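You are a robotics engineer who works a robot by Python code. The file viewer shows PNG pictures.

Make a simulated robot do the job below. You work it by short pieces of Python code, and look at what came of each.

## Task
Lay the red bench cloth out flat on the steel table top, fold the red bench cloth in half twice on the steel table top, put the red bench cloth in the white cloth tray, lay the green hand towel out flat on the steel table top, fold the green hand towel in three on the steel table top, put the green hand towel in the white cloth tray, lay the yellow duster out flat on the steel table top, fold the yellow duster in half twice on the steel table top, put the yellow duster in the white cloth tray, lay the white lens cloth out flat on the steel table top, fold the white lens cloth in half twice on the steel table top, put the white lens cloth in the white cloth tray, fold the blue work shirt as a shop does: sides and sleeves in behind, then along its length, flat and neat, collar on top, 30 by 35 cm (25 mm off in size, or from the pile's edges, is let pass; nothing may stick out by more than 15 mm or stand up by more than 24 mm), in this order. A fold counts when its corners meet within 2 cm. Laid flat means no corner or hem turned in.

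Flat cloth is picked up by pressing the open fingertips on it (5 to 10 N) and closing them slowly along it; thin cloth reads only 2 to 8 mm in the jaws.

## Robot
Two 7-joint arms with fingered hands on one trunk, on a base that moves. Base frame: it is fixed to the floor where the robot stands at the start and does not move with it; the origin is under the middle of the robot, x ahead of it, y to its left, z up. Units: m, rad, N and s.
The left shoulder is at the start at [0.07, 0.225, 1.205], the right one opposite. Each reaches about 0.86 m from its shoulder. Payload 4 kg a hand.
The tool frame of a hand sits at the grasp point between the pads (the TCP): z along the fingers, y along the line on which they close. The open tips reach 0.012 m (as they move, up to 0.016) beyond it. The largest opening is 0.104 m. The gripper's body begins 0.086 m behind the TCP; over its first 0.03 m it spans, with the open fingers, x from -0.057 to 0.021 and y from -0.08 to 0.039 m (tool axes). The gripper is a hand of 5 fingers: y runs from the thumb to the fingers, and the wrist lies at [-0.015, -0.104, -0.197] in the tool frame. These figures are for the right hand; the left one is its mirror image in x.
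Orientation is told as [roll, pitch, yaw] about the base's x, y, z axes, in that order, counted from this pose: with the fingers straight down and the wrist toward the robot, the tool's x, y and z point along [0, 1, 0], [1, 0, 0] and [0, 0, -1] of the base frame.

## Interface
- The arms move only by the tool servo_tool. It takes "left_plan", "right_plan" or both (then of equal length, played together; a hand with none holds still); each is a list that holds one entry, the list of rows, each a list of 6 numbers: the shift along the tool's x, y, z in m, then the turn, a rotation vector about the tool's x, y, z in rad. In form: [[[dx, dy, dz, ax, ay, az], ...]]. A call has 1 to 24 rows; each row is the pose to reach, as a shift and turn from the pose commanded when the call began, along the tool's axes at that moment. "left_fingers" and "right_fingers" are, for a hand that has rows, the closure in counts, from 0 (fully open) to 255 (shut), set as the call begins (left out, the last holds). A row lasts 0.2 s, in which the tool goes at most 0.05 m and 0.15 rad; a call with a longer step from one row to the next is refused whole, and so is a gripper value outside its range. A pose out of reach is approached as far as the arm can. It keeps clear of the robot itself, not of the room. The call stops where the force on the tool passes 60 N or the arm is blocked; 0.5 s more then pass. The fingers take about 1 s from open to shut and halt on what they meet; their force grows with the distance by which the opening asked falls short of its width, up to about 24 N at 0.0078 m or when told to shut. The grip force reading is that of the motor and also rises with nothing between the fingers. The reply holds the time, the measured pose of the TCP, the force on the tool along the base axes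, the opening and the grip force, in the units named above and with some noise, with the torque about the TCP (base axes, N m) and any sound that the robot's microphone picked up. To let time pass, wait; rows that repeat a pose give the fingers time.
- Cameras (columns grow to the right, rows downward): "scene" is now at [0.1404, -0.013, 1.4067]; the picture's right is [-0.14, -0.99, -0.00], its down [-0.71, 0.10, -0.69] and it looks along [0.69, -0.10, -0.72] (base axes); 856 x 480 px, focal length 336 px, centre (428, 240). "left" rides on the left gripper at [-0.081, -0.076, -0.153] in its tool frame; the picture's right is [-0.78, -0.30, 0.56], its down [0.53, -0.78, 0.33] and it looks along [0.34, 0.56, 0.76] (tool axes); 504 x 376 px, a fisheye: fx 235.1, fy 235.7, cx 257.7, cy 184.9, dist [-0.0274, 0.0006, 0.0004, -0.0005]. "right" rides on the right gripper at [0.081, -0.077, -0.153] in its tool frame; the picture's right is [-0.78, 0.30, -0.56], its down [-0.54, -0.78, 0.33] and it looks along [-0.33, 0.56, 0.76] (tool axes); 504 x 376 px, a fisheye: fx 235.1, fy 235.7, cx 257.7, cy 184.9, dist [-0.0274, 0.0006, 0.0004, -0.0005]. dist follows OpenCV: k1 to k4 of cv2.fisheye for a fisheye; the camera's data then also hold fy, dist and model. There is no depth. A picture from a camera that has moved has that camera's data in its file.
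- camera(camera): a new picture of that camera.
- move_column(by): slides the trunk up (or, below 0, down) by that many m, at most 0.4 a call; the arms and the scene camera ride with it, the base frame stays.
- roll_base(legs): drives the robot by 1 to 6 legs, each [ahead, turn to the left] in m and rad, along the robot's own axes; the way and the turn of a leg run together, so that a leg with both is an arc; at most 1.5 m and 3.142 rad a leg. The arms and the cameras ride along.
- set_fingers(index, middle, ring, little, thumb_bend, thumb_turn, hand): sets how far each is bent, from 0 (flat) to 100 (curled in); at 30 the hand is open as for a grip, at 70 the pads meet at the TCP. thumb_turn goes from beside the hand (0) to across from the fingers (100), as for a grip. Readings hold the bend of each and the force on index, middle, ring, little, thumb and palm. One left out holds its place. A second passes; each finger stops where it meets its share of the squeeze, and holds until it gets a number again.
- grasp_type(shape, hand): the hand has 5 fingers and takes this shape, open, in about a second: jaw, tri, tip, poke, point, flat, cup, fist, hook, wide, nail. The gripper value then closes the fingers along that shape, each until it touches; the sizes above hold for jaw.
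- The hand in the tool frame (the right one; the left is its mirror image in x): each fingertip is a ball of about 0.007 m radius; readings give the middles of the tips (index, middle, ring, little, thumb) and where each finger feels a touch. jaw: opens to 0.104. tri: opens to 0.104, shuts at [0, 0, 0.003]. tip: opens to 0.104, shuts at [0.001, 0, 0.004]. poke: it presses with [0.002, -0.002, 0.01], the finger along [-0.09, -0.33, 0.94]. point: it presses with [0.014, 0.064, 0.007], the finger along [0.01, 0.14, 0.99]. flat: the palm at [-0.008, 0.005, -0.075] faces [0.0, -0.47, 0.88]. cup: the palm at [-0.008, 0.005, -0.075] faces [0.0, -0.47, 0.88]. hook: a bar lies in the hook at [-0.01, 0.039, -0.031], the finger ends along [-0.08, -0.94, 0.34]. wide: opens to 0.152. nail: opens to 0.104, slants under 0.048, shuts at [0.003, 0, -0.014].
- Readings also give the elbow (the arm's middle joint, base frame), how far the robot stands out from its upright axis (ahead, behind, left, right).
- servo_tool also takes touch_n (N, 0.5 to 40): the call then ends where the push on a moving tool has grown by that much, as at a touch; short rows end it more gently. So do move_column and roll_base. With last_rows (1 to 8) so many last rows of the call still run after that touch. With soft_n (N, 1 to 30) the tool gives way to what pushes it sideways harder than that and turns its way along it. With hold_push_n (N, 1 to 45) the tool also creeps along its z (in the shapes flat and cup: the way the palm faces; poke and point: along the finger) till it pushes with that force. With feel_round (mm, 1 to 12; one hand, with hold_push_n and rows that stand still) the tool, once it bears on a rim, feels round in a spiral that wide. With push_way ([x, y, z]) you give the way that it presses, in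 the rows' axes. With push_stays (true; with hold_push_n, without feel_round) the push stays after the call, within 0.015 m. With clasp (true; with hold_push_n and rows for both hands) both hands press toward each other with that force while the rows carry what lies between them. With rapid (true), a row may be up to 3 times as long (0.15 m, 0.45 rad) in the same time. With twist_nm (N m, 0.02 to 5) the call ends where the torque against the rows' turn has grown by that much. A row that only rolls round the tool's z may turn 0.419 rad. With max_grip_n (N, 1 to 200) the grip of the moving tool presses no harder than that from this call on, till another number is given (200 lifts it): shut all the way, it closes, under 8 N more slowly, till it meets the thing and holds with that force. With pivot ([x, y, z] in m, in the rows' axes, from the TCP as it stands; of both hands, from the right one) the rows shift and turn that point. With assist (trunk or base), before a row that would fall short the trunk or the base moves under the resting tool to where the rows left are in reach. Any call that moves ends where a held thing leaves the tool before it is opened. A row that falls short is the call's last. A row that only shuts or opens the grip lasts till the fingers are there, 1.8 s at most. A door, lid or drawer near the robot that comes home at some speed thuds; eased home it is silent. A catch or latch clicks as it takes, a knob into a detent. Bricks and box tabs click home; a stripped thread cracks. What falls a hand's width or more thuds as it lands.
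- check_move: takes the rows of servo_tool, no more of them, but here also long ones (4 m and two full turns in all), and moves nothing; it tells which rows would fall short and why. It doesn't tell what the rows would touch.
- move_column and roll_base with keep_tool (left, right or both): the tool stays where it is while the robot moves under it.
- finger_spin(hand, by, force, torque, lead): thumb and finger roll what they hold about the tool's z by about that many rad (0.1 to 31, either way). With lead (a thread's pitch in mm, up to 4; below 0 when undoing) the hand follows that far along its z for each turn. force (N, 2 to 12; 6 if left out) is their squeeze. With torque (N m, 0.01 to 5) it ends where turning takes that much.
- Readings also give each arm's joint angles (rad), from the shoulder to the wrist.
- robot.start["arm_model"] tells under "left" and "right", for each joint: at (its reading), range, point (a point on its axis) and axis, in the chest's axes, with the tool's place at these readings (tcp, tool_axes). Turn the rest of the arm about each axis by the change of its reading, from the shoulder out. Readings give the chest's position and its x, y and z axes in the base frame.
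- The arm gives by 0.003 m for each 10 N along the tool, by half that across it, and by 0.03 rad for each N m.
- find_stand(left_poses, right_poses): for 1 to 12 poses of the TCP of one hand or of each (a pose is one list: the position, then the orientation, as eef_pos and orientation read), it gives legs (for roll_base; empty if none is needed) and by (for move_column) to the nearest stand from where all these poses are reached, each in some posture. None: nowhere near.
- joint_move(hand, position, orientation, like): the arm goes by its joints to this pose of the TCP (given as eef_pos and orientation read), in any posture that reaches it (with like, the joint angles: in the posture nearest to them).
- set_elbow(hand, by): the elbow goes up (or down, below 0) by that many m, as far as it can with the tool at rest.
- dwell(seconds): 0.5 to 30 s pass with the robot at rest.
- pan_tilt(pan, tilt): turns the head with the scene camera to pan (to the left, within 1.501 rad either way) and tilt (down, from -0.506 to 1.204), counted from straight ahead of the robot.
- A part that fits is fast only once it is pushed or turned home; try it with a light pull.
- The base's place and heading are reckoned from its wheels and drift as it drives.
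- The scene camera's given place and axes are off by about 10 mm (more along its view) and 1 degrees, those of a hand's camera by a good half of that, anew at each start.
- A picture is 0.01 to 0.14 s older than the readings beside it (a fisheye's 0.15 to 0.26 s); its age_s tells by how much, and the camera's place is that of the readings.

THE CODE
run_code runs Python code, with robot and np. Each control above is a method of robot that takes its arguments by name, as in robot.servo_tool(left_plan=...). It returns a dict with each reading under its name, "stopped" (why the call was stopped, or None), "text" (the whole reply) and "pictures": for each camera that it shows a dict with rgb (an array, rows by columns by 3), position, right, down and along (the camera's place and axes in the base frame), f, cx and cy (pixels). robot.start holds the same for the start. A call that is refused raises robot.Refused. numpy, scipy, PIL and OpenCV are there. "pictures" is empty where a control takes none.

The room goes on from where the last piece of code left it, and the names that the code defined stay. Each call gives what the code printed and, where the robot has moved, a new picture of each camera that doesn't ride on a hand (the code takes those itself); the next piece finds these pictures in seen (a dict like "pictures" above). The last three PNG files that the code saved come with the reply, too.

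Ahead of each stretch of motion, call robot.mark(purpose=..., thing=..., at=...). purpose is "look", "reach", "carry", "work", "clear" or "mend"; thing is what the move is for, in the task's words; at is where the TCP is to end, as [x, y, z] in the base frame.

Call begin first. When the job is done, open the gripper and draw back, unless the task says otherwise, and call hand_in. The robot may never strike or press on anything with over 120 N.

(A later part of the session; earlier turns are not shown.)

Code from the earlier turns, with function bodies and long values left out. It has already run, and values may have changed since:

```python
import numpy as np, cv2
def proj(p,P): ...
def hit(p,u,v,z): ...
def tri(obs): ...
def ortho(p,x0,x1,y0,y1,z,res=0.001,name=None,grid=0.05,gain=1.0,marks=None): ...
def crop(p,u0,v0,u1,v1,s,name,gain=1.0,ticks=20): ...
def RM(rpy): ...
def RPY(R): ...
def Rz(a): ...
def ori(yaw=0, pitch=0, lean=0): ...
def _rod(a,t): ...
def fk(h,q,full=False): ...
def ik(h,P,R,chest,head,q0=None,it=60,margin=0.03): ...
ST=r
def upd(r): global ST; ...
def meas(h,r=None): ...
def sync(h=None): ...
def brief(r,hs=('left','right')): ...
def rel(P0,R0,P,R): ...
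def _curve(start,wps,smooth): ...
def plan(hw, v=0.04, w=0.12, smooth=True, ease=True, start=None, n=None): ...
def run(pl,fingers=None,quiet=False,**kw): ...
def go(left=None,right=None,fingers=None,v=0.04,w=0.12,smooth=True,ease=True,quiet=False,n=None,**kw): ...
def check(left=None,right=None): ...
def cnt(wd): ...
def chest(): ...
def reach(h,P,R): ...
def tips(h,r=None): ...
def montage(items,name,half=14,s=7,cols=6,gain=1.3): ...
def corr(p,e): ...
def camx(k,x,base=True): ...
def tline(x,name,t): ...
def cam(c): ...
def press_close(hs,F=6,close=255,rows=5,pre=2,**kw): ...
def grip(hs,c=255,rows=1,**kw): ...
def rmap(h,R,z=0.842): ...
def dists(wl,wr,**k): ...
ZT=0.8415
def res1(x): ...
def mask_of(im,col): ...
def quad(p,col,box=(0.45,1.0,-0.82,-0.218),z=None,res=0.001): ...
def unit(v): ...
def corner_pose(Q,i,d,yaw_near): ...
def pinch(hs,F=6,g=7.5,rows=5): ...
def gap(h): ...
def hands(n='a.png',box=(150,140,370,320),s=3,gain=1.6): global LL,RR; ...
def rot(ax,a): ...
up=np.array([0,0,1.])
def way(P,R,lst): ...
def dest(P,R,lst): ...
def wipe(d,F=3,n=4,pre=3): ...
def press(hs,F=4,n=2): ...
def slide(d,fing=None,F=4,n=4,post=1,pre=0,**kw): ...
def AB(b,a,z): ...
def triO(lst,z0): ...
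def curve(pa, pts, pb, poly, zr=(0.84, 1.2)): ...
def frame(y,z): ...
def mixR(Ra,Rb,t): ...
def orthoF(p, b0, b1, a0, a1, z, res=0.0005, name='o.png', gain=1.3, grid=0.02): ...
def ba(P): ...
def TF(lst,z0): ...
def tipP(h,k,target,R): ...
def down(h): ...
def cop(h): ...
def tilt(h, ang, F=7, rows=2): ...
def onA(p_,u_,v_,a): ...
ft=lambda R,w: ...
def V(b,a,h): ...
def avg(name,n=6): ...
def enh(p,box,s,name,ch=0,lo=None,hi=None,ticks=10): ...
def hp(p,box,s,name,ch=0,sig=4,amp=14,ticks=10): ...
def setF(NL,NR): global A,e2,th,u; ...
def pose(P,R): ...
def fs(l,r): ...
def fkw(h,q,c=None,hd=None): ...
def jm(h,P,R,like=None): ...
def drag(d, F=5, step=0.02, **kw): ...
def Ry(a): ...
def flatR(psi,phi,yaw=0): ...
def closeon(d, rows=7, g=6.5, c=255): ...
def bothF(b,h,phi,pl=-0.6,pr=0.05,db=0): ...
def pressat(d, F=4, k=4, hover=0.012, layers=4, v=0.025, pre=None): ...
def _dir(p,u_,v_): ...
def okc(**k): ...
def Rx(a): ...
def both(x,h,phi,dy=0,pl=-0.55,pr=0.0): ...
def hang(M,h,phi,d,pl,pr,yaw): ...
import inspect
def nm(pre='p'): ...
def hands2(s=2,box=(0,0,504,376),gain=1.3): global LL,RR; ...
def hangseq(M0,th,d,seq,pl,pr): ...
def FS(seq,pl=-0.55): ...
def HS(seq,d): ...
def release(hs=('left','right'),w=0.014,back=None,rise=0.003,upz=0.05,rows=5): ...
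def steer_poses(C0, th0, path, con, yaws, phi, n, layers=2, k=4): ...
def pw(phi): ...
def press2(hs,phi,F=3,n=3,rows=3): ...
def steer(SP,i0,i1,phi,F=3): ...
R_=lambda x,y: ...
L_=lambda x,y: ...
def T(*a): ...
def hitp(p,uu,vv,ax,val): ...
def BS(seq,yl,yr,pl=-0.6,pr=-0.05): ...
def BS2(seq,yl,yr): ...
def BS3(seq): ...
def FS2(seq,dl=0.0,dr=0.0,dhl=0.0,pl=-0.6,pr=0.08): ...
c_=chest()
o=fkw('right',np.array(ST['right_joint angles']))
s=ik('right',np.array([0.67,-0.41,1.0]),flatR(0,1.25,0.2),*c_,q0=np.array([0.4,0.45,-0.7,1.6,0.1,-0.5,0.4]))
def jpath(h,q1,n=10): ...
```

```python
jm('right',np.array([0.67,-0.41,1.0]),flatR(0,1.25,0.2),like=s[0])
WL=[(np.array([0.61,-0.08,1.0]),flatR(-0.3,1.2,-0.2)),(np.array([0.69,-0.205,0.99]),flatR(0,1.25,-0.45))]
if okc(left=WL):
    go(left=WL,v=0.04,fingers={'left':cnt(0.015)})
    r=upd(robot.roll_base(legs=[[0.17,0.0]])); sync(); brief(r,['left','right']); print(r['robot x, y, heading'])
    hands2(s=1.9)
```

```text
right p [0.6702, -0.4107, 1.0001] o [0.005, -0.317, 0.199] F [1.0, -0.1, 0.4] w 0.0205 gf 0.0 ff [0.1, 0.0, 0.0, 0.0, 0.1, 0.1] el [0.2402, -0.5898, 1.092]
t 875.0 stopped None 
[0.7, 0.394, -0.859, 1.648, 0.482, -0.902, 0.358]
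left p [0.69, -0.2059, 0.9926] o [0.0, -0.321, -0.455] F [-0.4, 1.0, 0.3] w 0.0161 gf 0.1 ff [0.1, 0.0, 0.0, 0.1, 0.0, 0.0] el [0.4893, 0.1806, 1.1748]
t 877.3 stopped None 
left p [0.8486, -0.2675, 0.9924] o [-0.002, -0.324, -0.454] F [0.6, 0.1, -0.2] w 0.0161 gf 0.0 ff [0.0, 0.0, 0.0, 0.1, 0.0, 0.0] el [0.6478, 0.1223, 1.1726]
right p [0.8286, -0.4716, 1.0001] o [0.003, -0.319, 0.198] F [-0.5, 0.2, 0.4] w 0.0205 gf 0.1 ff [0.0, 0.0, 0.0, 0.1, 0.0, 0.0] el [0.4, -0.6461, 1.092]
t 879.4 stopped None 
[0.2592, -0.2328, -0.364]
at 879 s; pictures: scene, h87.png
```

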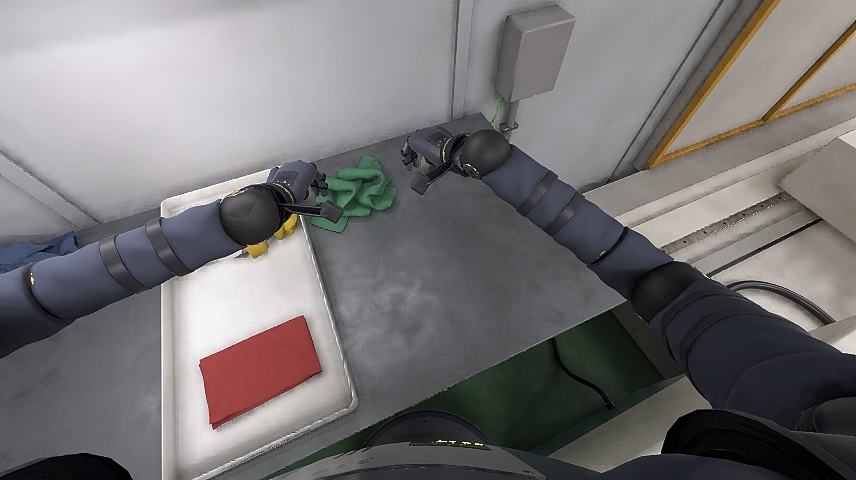

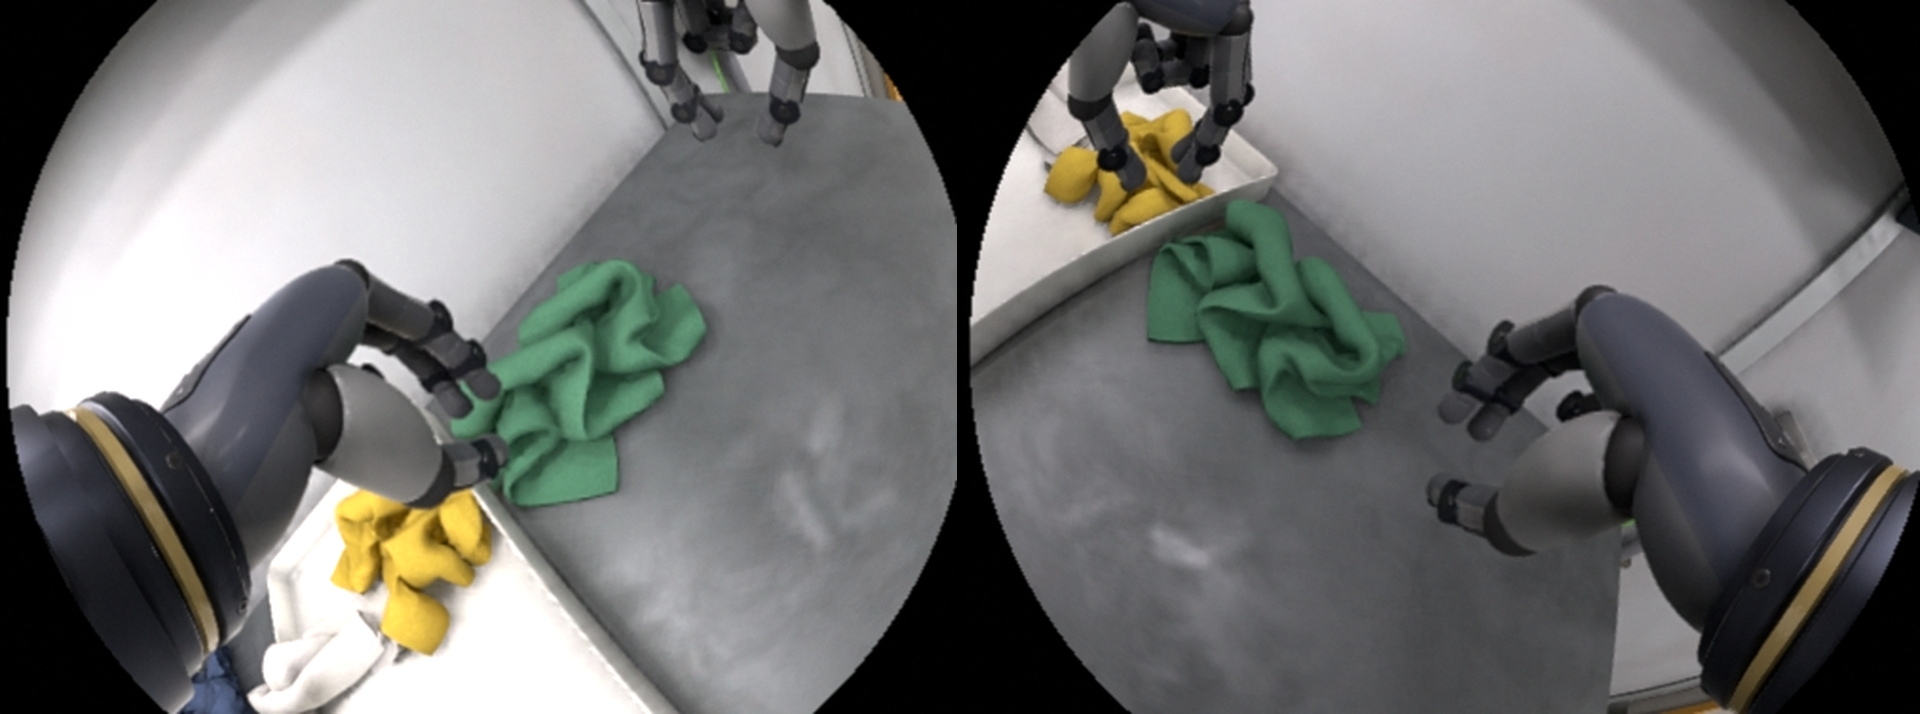

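```python
LL=avg('left',10);RR=avg('right',10);p=avg('scene',10)
crop(LL,230,125,385,275,7,nm('c'),gain=1.8); crop(RR,85,95,245,240,7,nm('c'),gain=2.0); crop(p,295,145,410,240,9,nm('c'),gain=1.7)
```

```text
at 879 s; pictures: c88.png, c89.png, c90.png
```

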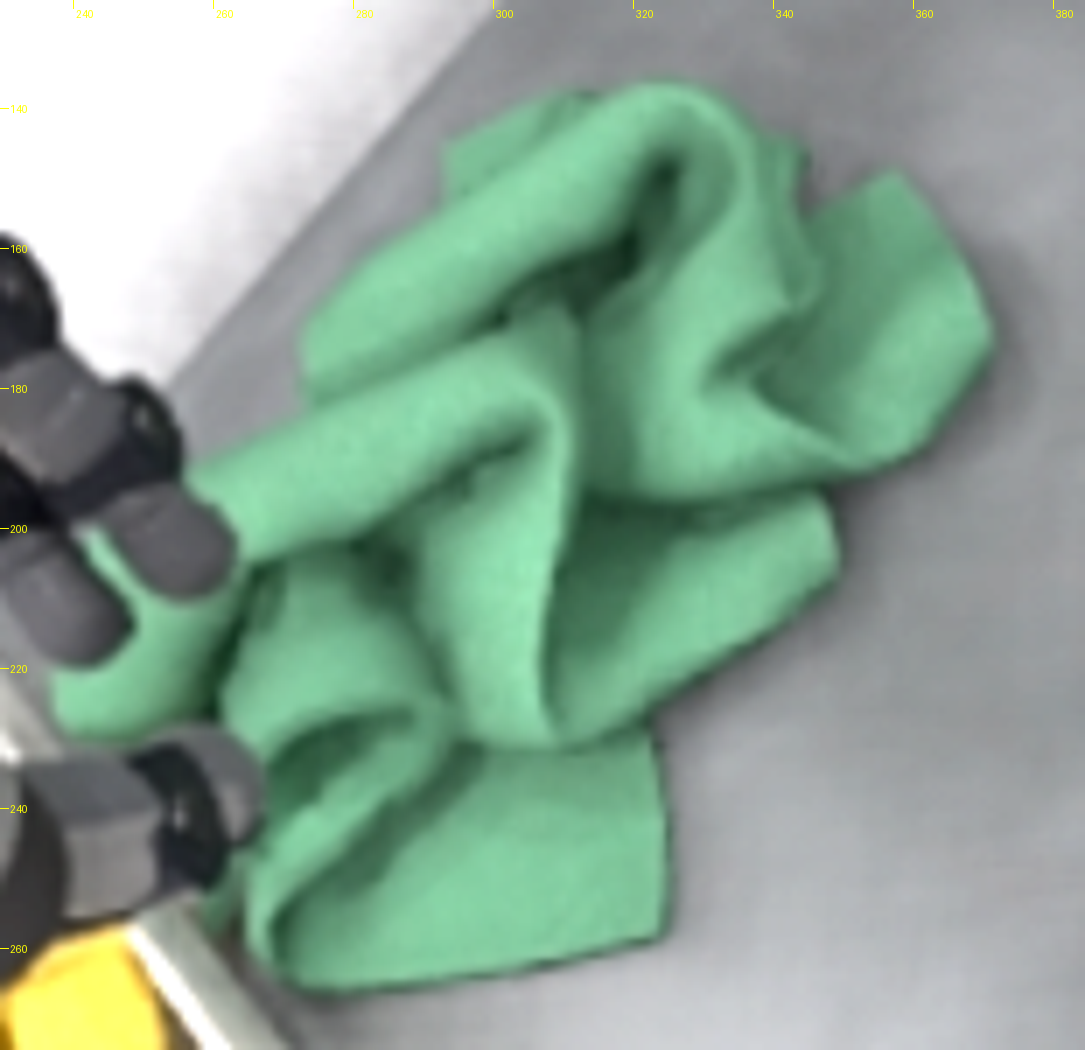

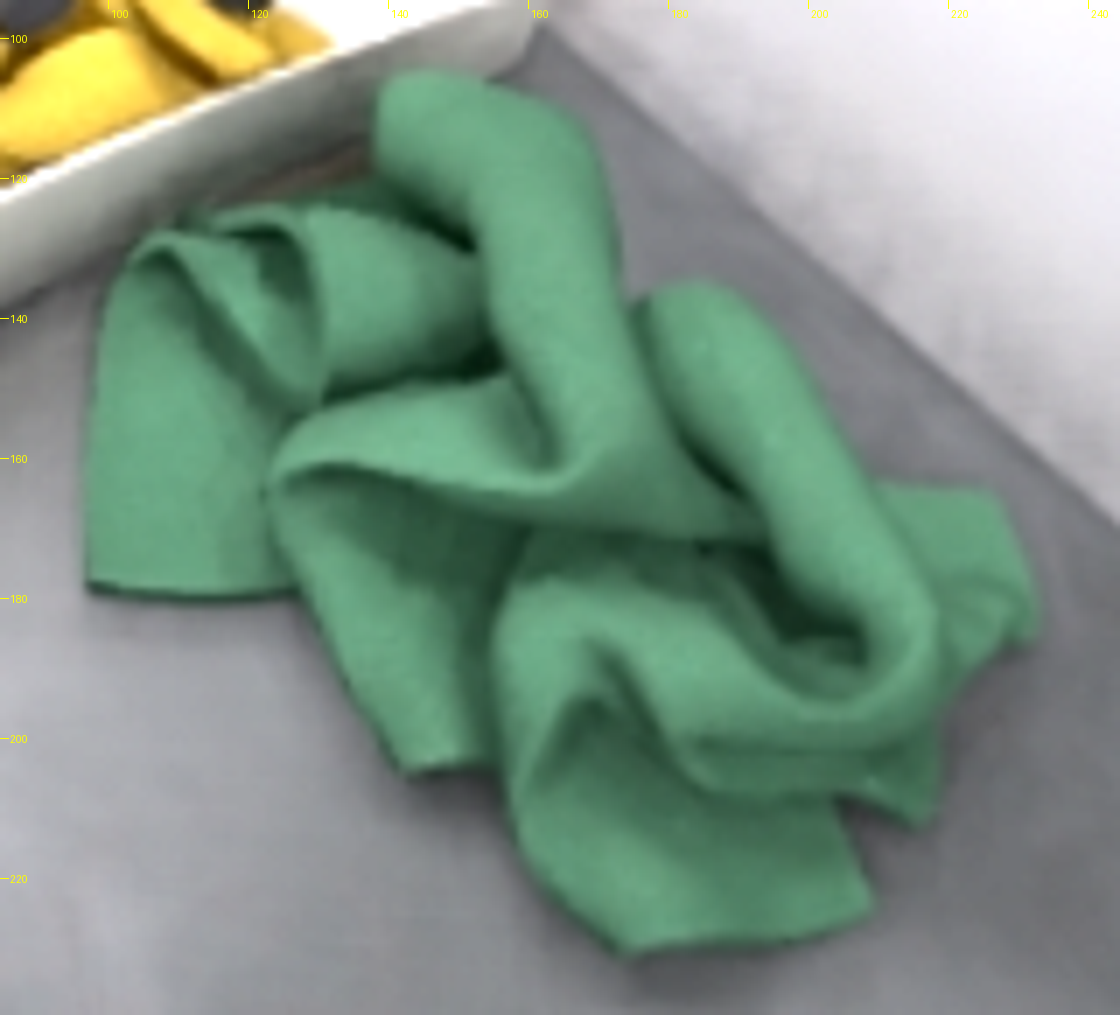

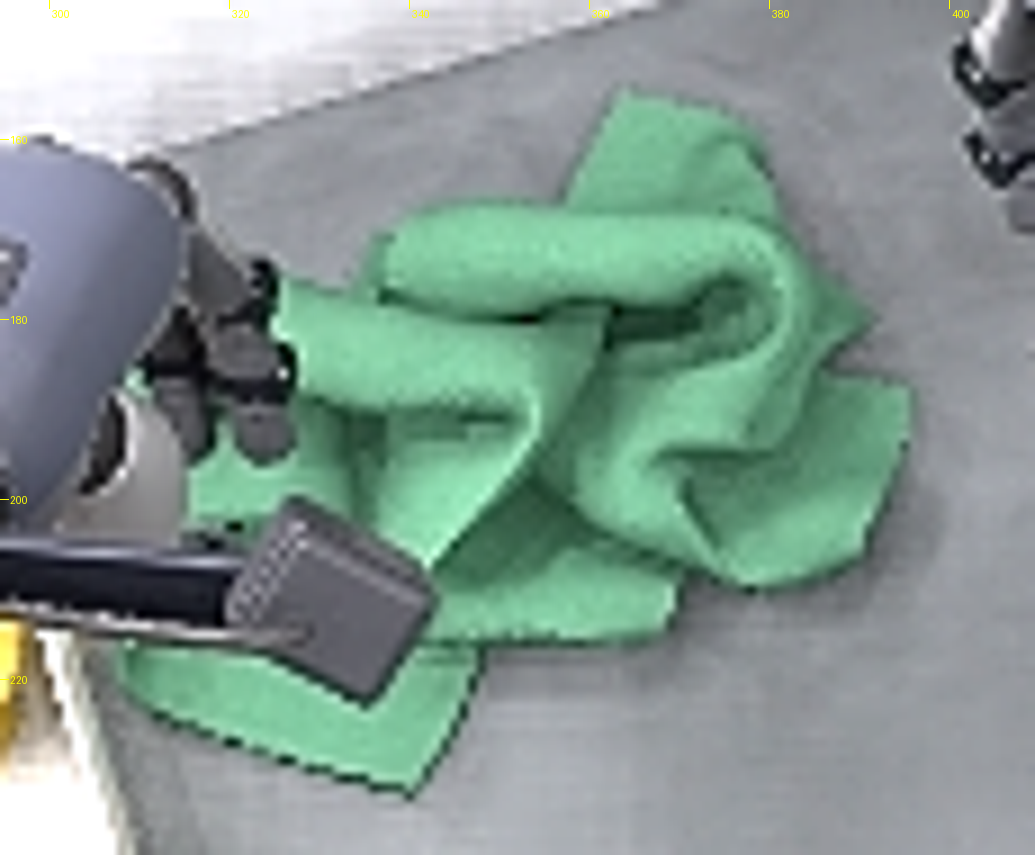

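```python
G1=T((p,340.5,233),(LL,324.5,258.5),(RR,97,178.5))
G2=T((p,395.5,187.5),(LL,357.5,148.5),(RR,209,224.5))
G2a=T((p,390.5,205.5),(LL,371.5,172),(RR,174,230.5))
G3=T((p,363.5,154.5),(LL,292.5,145),(RR,226.5,164.5))
G2b=T((p,391,179.5),(LL,344.5,145),(RR,216.5,212.5))
print(hit(RR,203.5,209,ZT+0.003),hit(RR,126,179,ZT+0.003),hit(RR,100,140,ZT+0.005))
print(hit(RR,195,220,ZT+0.01),hit(RR,110,167,ZT+0.003))
```

```text
[ 0.865  -0.2817  0.8422] [0.0008, 0.0014, 0.0006]
[ 0.9391 -0.4527  0.8478] [0.0015, 0.0007, 0.0008]
[ 0.8791 -0.416   0.8595] [0.0016, 0.0013, 0.0004]
[ 1.0895 -0.4151  0.8508] [0.0001, 0.0001, 0.0]
[ 0.9715 -0.4527  0.8463] [0.0017, 0.0012, 0.0005]
[ 0.9597 -0.4322  0.8445] [ 0.9005 -0.3117  0.8445] [ 0.9164 -0.2296  0.8465]
[ 0.9241 -0.431   0.8515] [ 0.8953 -0.2801  0.8445]
at 879 s; pictures: none, as the robot has not moved
```

```python
r=upd(robot.move_column(by=-0.09,keep_tool='both')); sync(); brief(r,['left','right']); print(r['chest position'])
def tw(h,pt,phi,yaw,layers=1):
    R=flatR(0,phi,yaw); return tipP(h,4,np.array([pt[0],pt[1],ZT+0.007+0.0012*layers]),R),R
tl=tw('left',(0.897,-0.283),1.1,-0.3); tr=tw('right',(0.922,-0.430),1.1,0.0)
pre={'left':[(tl[0]+up*0.06-np.array([0.012,0,0]),tl[1]),(tl[0]+up*0.006,tl[1])],'right':[(tr[0]+up*0.06-np.array([0.012,0,0]),tr[1]),(tr[0]+up*0.006,tr[1])]}
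r=check(**pre)
if 'fall short' not in r['text']:
    go(**pre,v=0.025,fingers={'left':cnt(0.016),'right':cnt(0.02)},quiet=True); press2(['left','right'],1.1,F=3); hands2(s=1.9)
```

```text
left p [0.8489, -0.2698, 0.9921] o [-0.002, -0.324, -0.454] F [0.3, 0.1, -0.4] w 0.0161 gf 0.1 ff [0.1, 0.0, 0.0, 0.0, 0.0, 0.0] el [0.6641, 0.121, 1.1194]
right p [0.8295, -0.4712, 1.0005] o [0.005, -0.319, 0.198] F [-0.3, 1.0, -0.9] w 0.0205 gf 0.1 ff [0.0, 0.0, 0.0, 0.0, 0.1, 0.0] el [0.4247, -0.6598, 1.0354]
t 881.3 stopped None 
[0.2594, -0.2329, 1.2318]
every row is in reach
left fingertips at the last pose, as now bent (base frame): [[0.92, -0.297, 0.868], [0.924, -0.28, 0.868], [0.886, -0.252, 0.911], [0.886, -0.24, 0.916], [0.897, -0.281, 0.856]]
right fingertips at the last pose, as now bent (base frame): [[0.953, -0.422, 0.87], [0.953, -0.439, 0.87], [0.905, -0.455, 0.912], [0.901, -0.466, 0.918], [0.921, -0.43, 0.855]]
press [([0.9087, -0.286, 0.8632], [-0.2, -0.1, 0.3], [0.1, 0.0, 0.1, 0.0, 0.1, 0.1]), ([0.9353, -0.4298, 0.8649], [-0.4, -0.3, 1.5], [0.0, 0.0, 0.0, 0.0, 0.0, 0.0])]
press [([0.9083, -0.2852, 0.861], [1.2, 0.3, 2.5], [0.0, 0.0, 0.0, 0.0, 0.1, 0.0]), ([0.9351, -0.43, 0.8646], [0.1, -0.8, 2.0], [0.0, 0.0, 0.1, 0.0, 0.0, 0.1])]
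at 886 s; pictures: scene, h91.png
```

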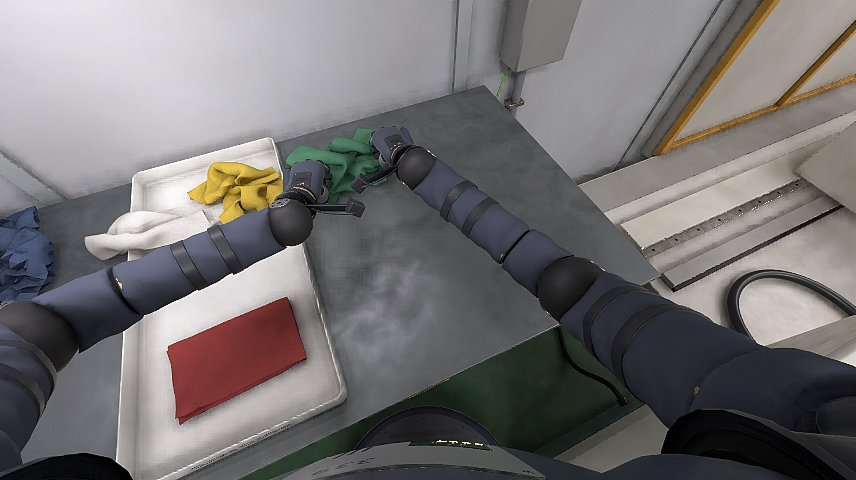

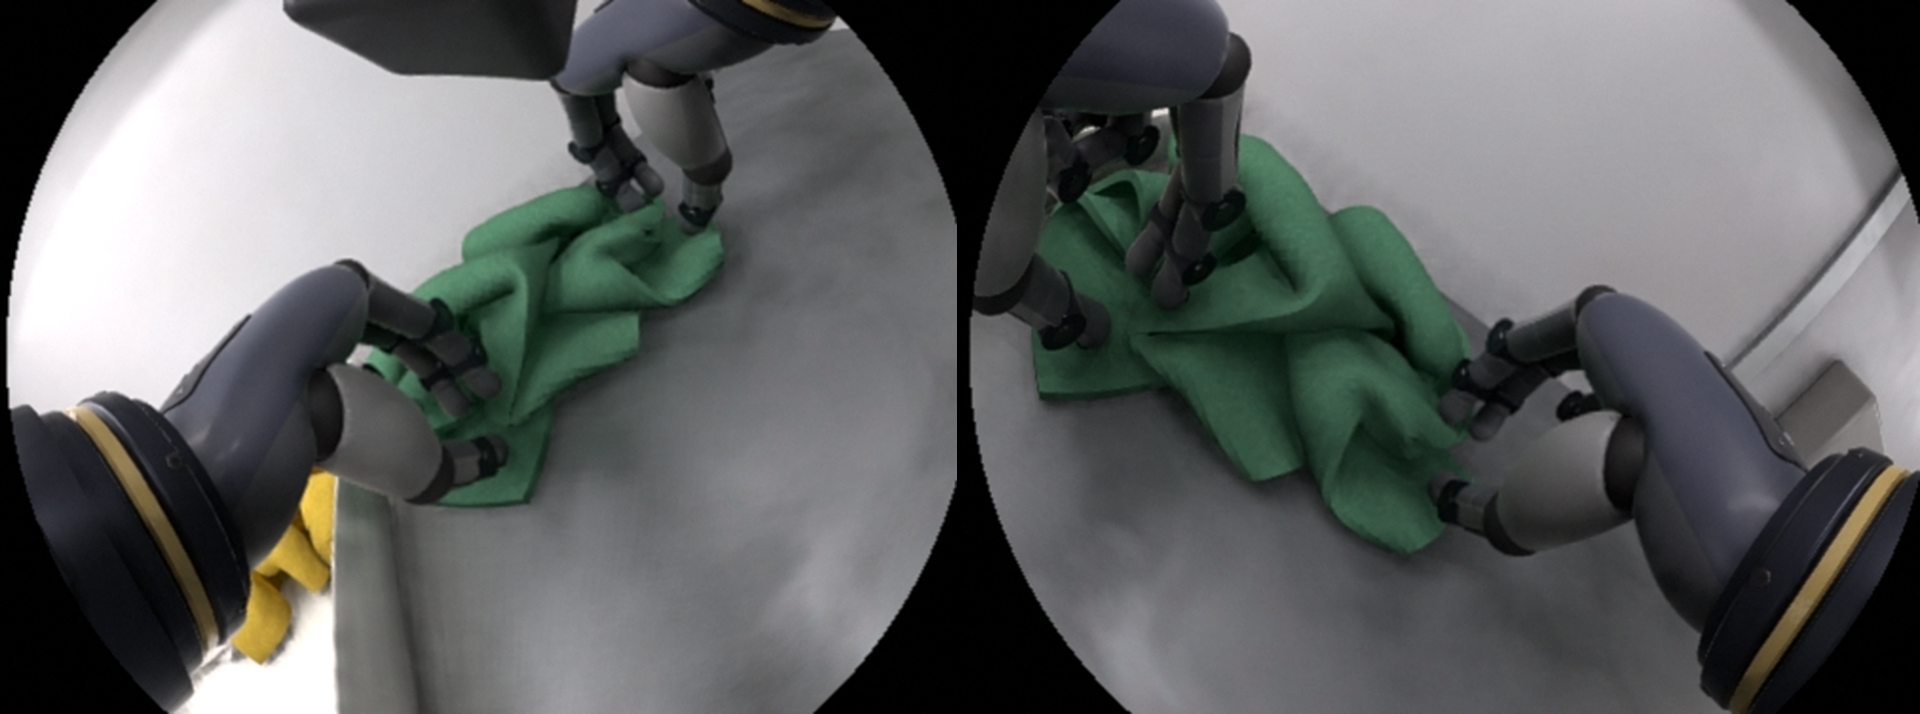

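```python
def drag2(d,phi,F=3,step=0.02,n=None,**kw):
    n=n or max(3,int(np.ceil(max(np.linalg.norm(v[0]) for v in d.values())/step))); a={}
    for h,v in d.items():
        P,R=meas(h); tp=np.array(ST[h+'_fingertips'][4]); T0=P+R@tp; rows=[]
        for k in range(n):
            s=(k+1)/n; s=0.5*s+0.5*(3*s*s-2*s**3); R1=Rz(v[1]*s)@R; rows.append(rel(P,R,T0+np.r_[v[0][:2],0]*s-R1@tp,R1))
        a[h+'_plan']=[rows]
    r=upd(robot.servo_tool(**a,hold_push_n=F,push_way=pw(phi),**kw)); brief(r,list(d)); sync(); return r
robot.mark(purpose='work',thing='green hand towel',at=[0.80,-0.53,0.86])
drag2({'left':((-0.11,-0.01),-0.1),'right':((-0.135,-0.10),0.15)},1.1)
hands2(s=1.9); p=cam('scene'); crop(p,280,120,480,270,5,nm('c'),gain=1.5)
```

```text
left p [0.7978, -0.2988, 0.8621] o [0.004, -0.469, -0.404] F [-0.2, 0.1, 3.9] w 0.016 gf 0.0 ff [0.0, 0.0, 0.1, 0.1, 0.0, 0.0] el [0.6185, 0.0936, 1.0235]
right p [0.7996, -0.5277, 0.863] o [-0.001, -0.478, 0.148] F [-0.1, 0.9, 3.2] w 0.0211 gf 0.0 ff [0.0, 0.0, 0.0, 0.0, 0.0, 0.0] el [0.3295, -0.6767, 0.9908]
t 888.4 stopped None
at 888 s; pictures: scene, h92.png, c93.png
```

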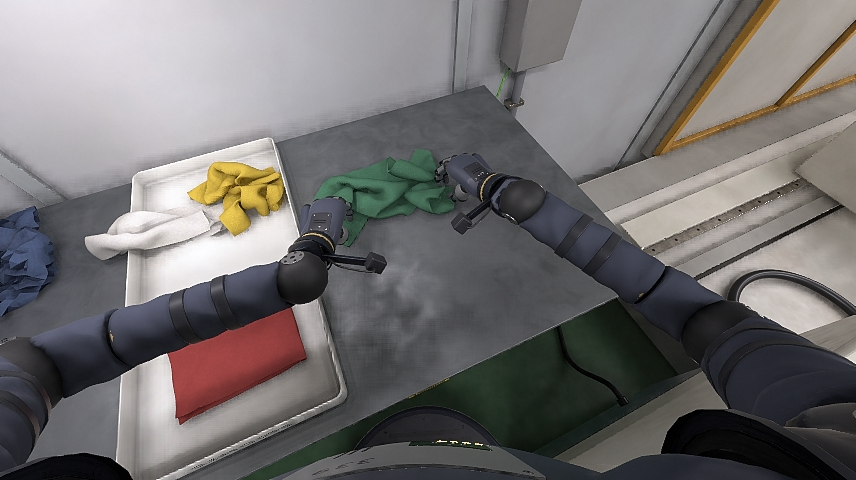

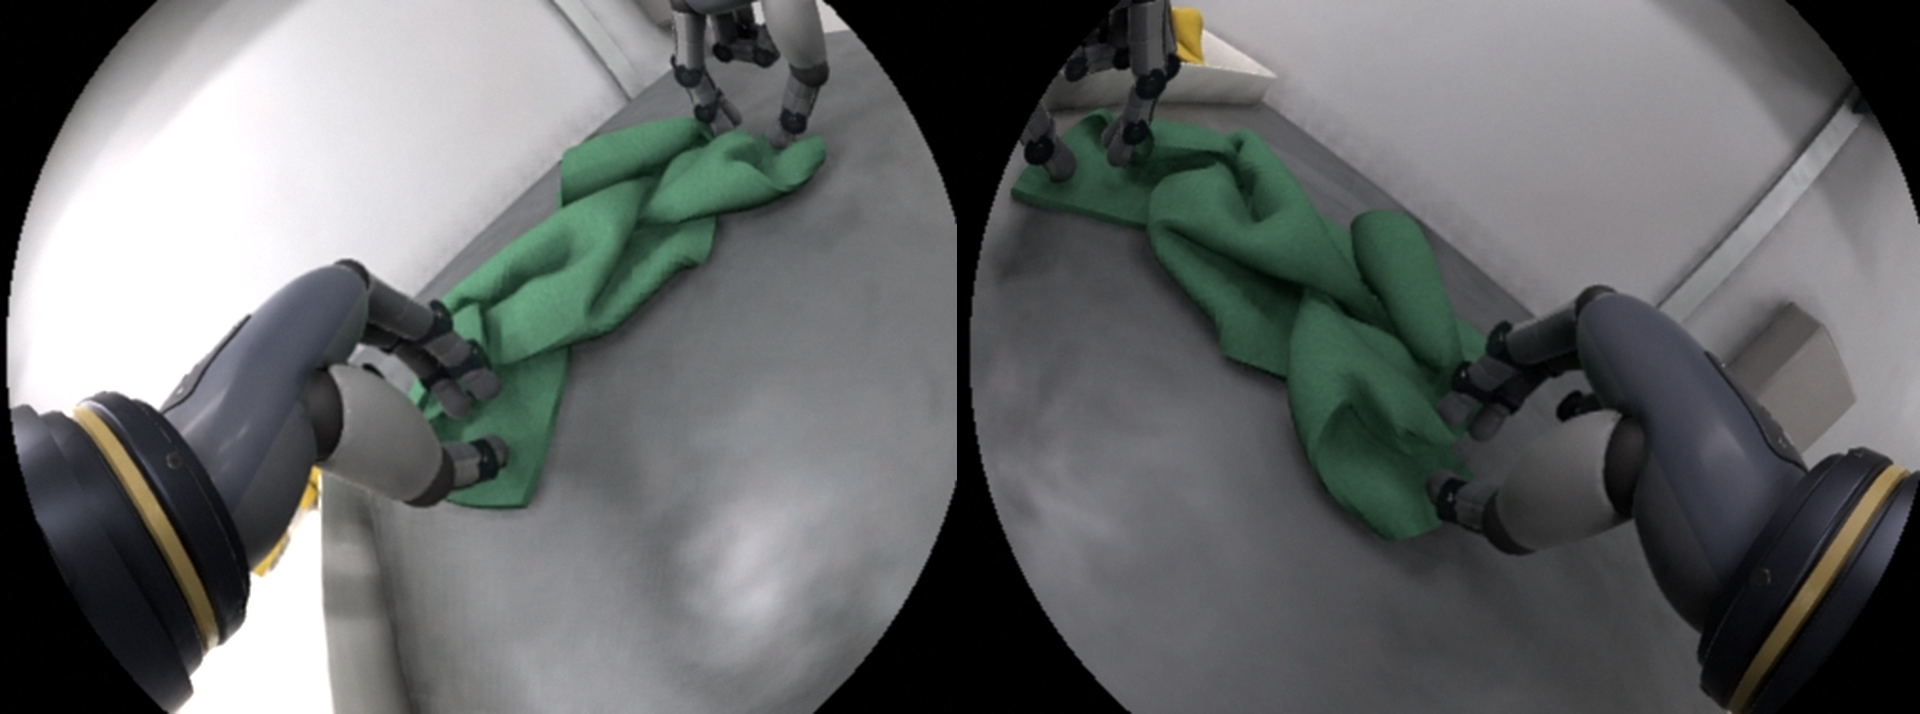

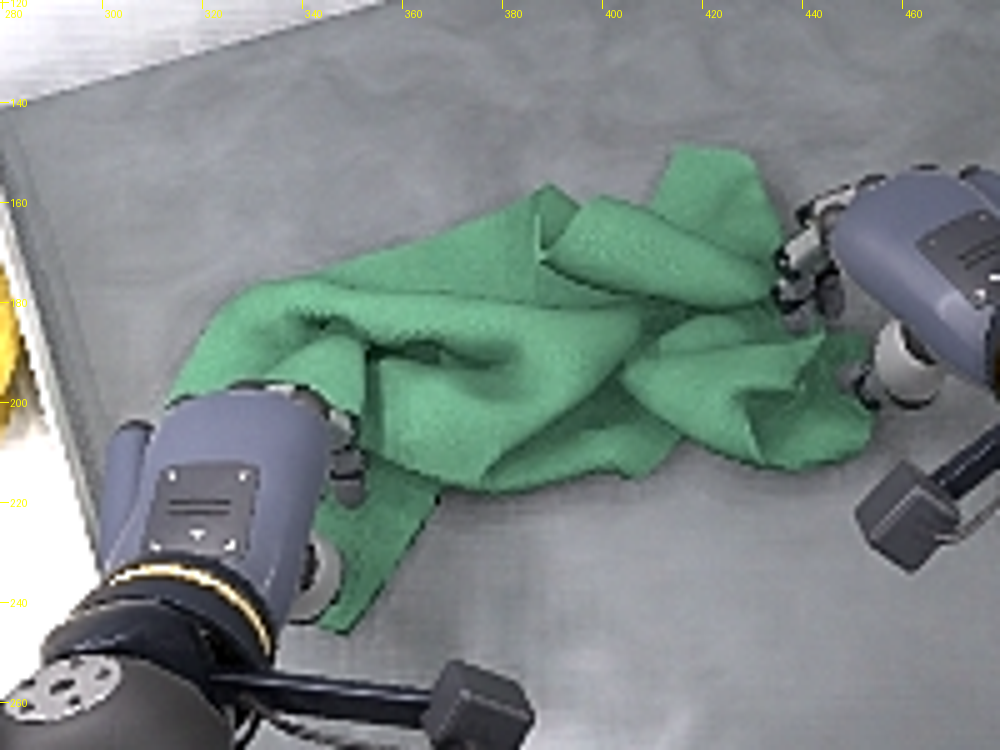

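```python
r=upd(robot.move_column(by=0.09,keep_tool='both')); sync(); brief(r,['left','right']); print(r['chest position'])
drag2({'left':((-0.05,0.005),-0.1),'right':((-0.06,-0.14),0.1)},1.1)
hands2(s=1.9); p=cam('scene'); crop(p,290,150,560,310,4,nm('c'),gain=1.5)
```

```text
left p [0.7973, -0.2985, 0.8623] o [0.002, -0.469, -0.402] F [0.1, -0.9, 4.8] w 0.0156 gf 0.1 ff [0.0, 0.0, 0.0, 0.0, 0.1, 0.1] el [0.5996, 0.0815, 1.0876]
right p [0.7998, -0.5282, 0.8633] o [-0.001, -0.474, 0.147] F [0.1, 0.0, 4.3] w 0.0213 gf 0.1 ff [0.0, 0.0, 0.0, 0.1, 0.1, 0.0] el [0.33, -0.6469, 1.0562]
t 890.2 stopped None 
[0.2574, -0.2324, 1.3185]
left p [0.7473, -0.2948, 0.8614] o [0.002, -0.466, -0.5] F [0.5, 0.8, 3.7] w 0.016 gf 0.0 ff [0.0, 0.0, 0.1, 0.1, 0.1, 0.0] el [0.584, 0.099, 1.0838]
right p [0.7395, -0.6662, 0.8631] o [0.001, -0.47, 0.249] F [0.3, 0.9, 2.8] w 0.0195 gf 0.1 ff [0.0, 0.1, 0.1, 0.0, 0.0, 0.0] el [0.3079, -0.7522, 1.1651]
t 892.4 stopped None
at 893 s; pictures: scene, h94.png, c95.png
```

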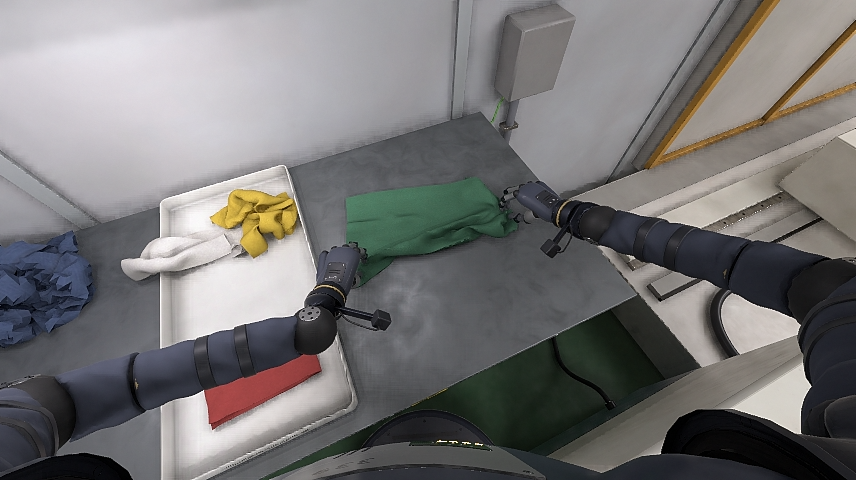

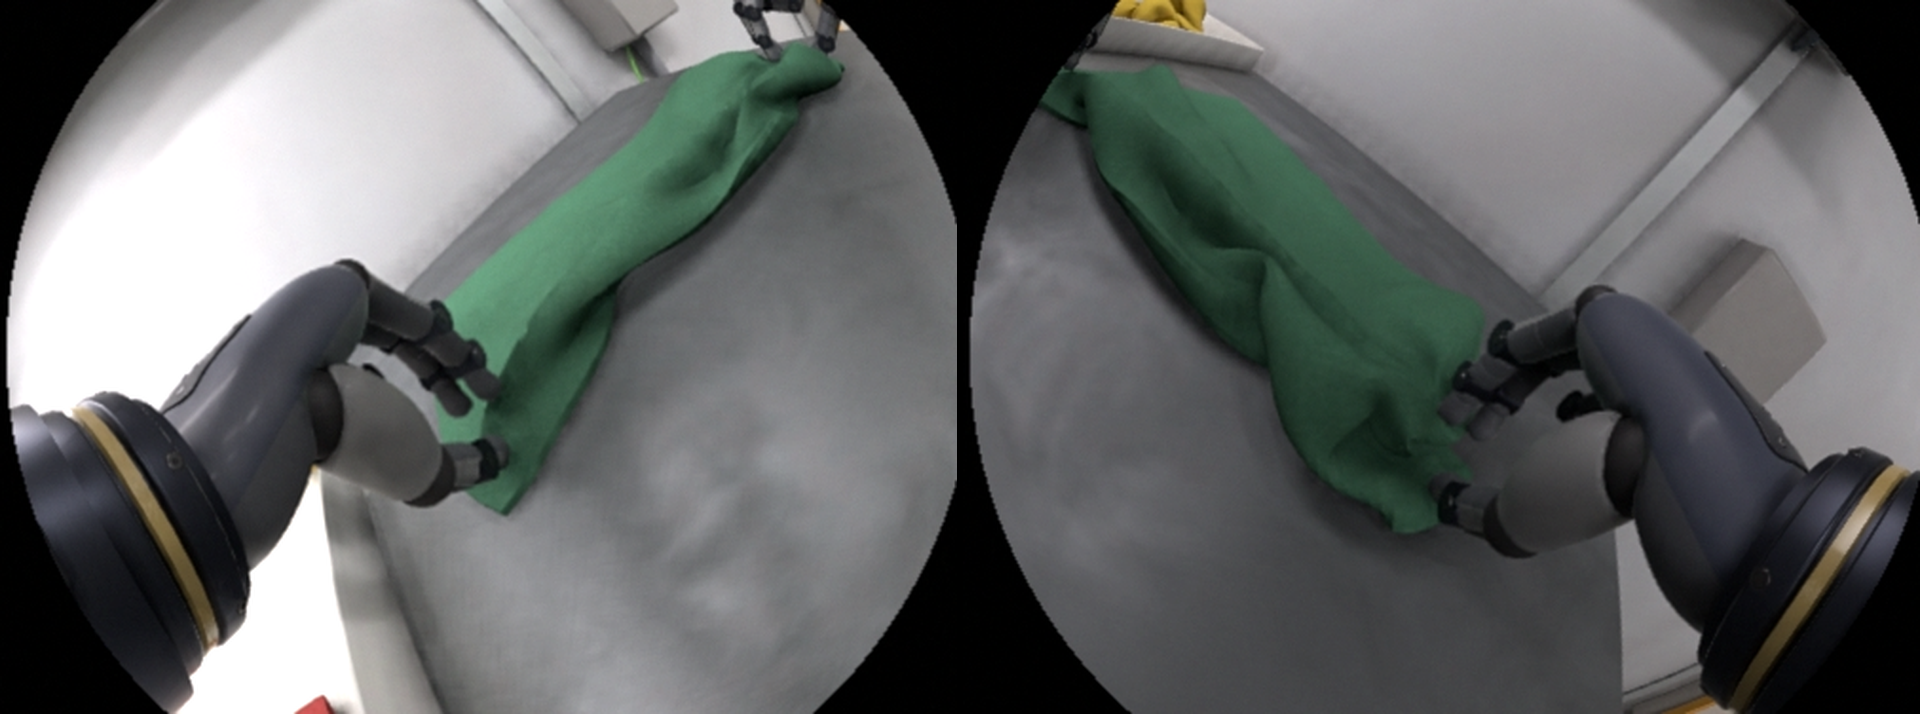

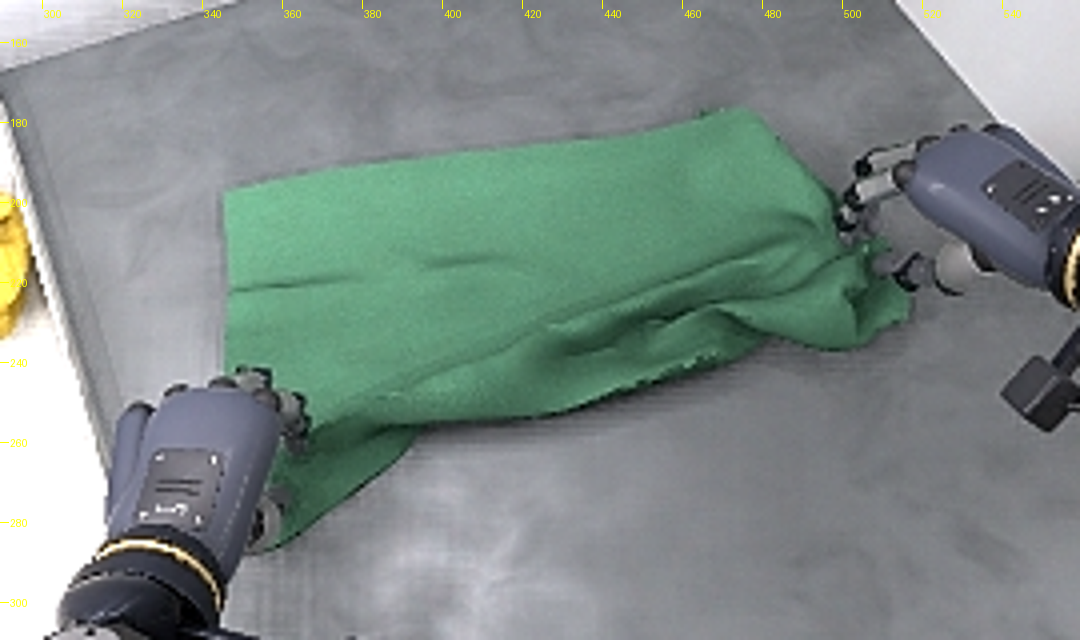

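```python
p=avg('scene',8); LL=avg('left',6);RR=avg('right',6)
ortho(p,0.64,1.02,-0.76,-0.22,ZT+0.006,name=nm('o'),res=0.0004,gain=1.6)
crop(RR,130,120,300,300,6,nm('c'),gain=2.2); crop(LL,290,5,460,175,6,nm('c'),gain=2.0)
```

```text
at 893 s; pictures: o96.png, c97.png, c98.png
```

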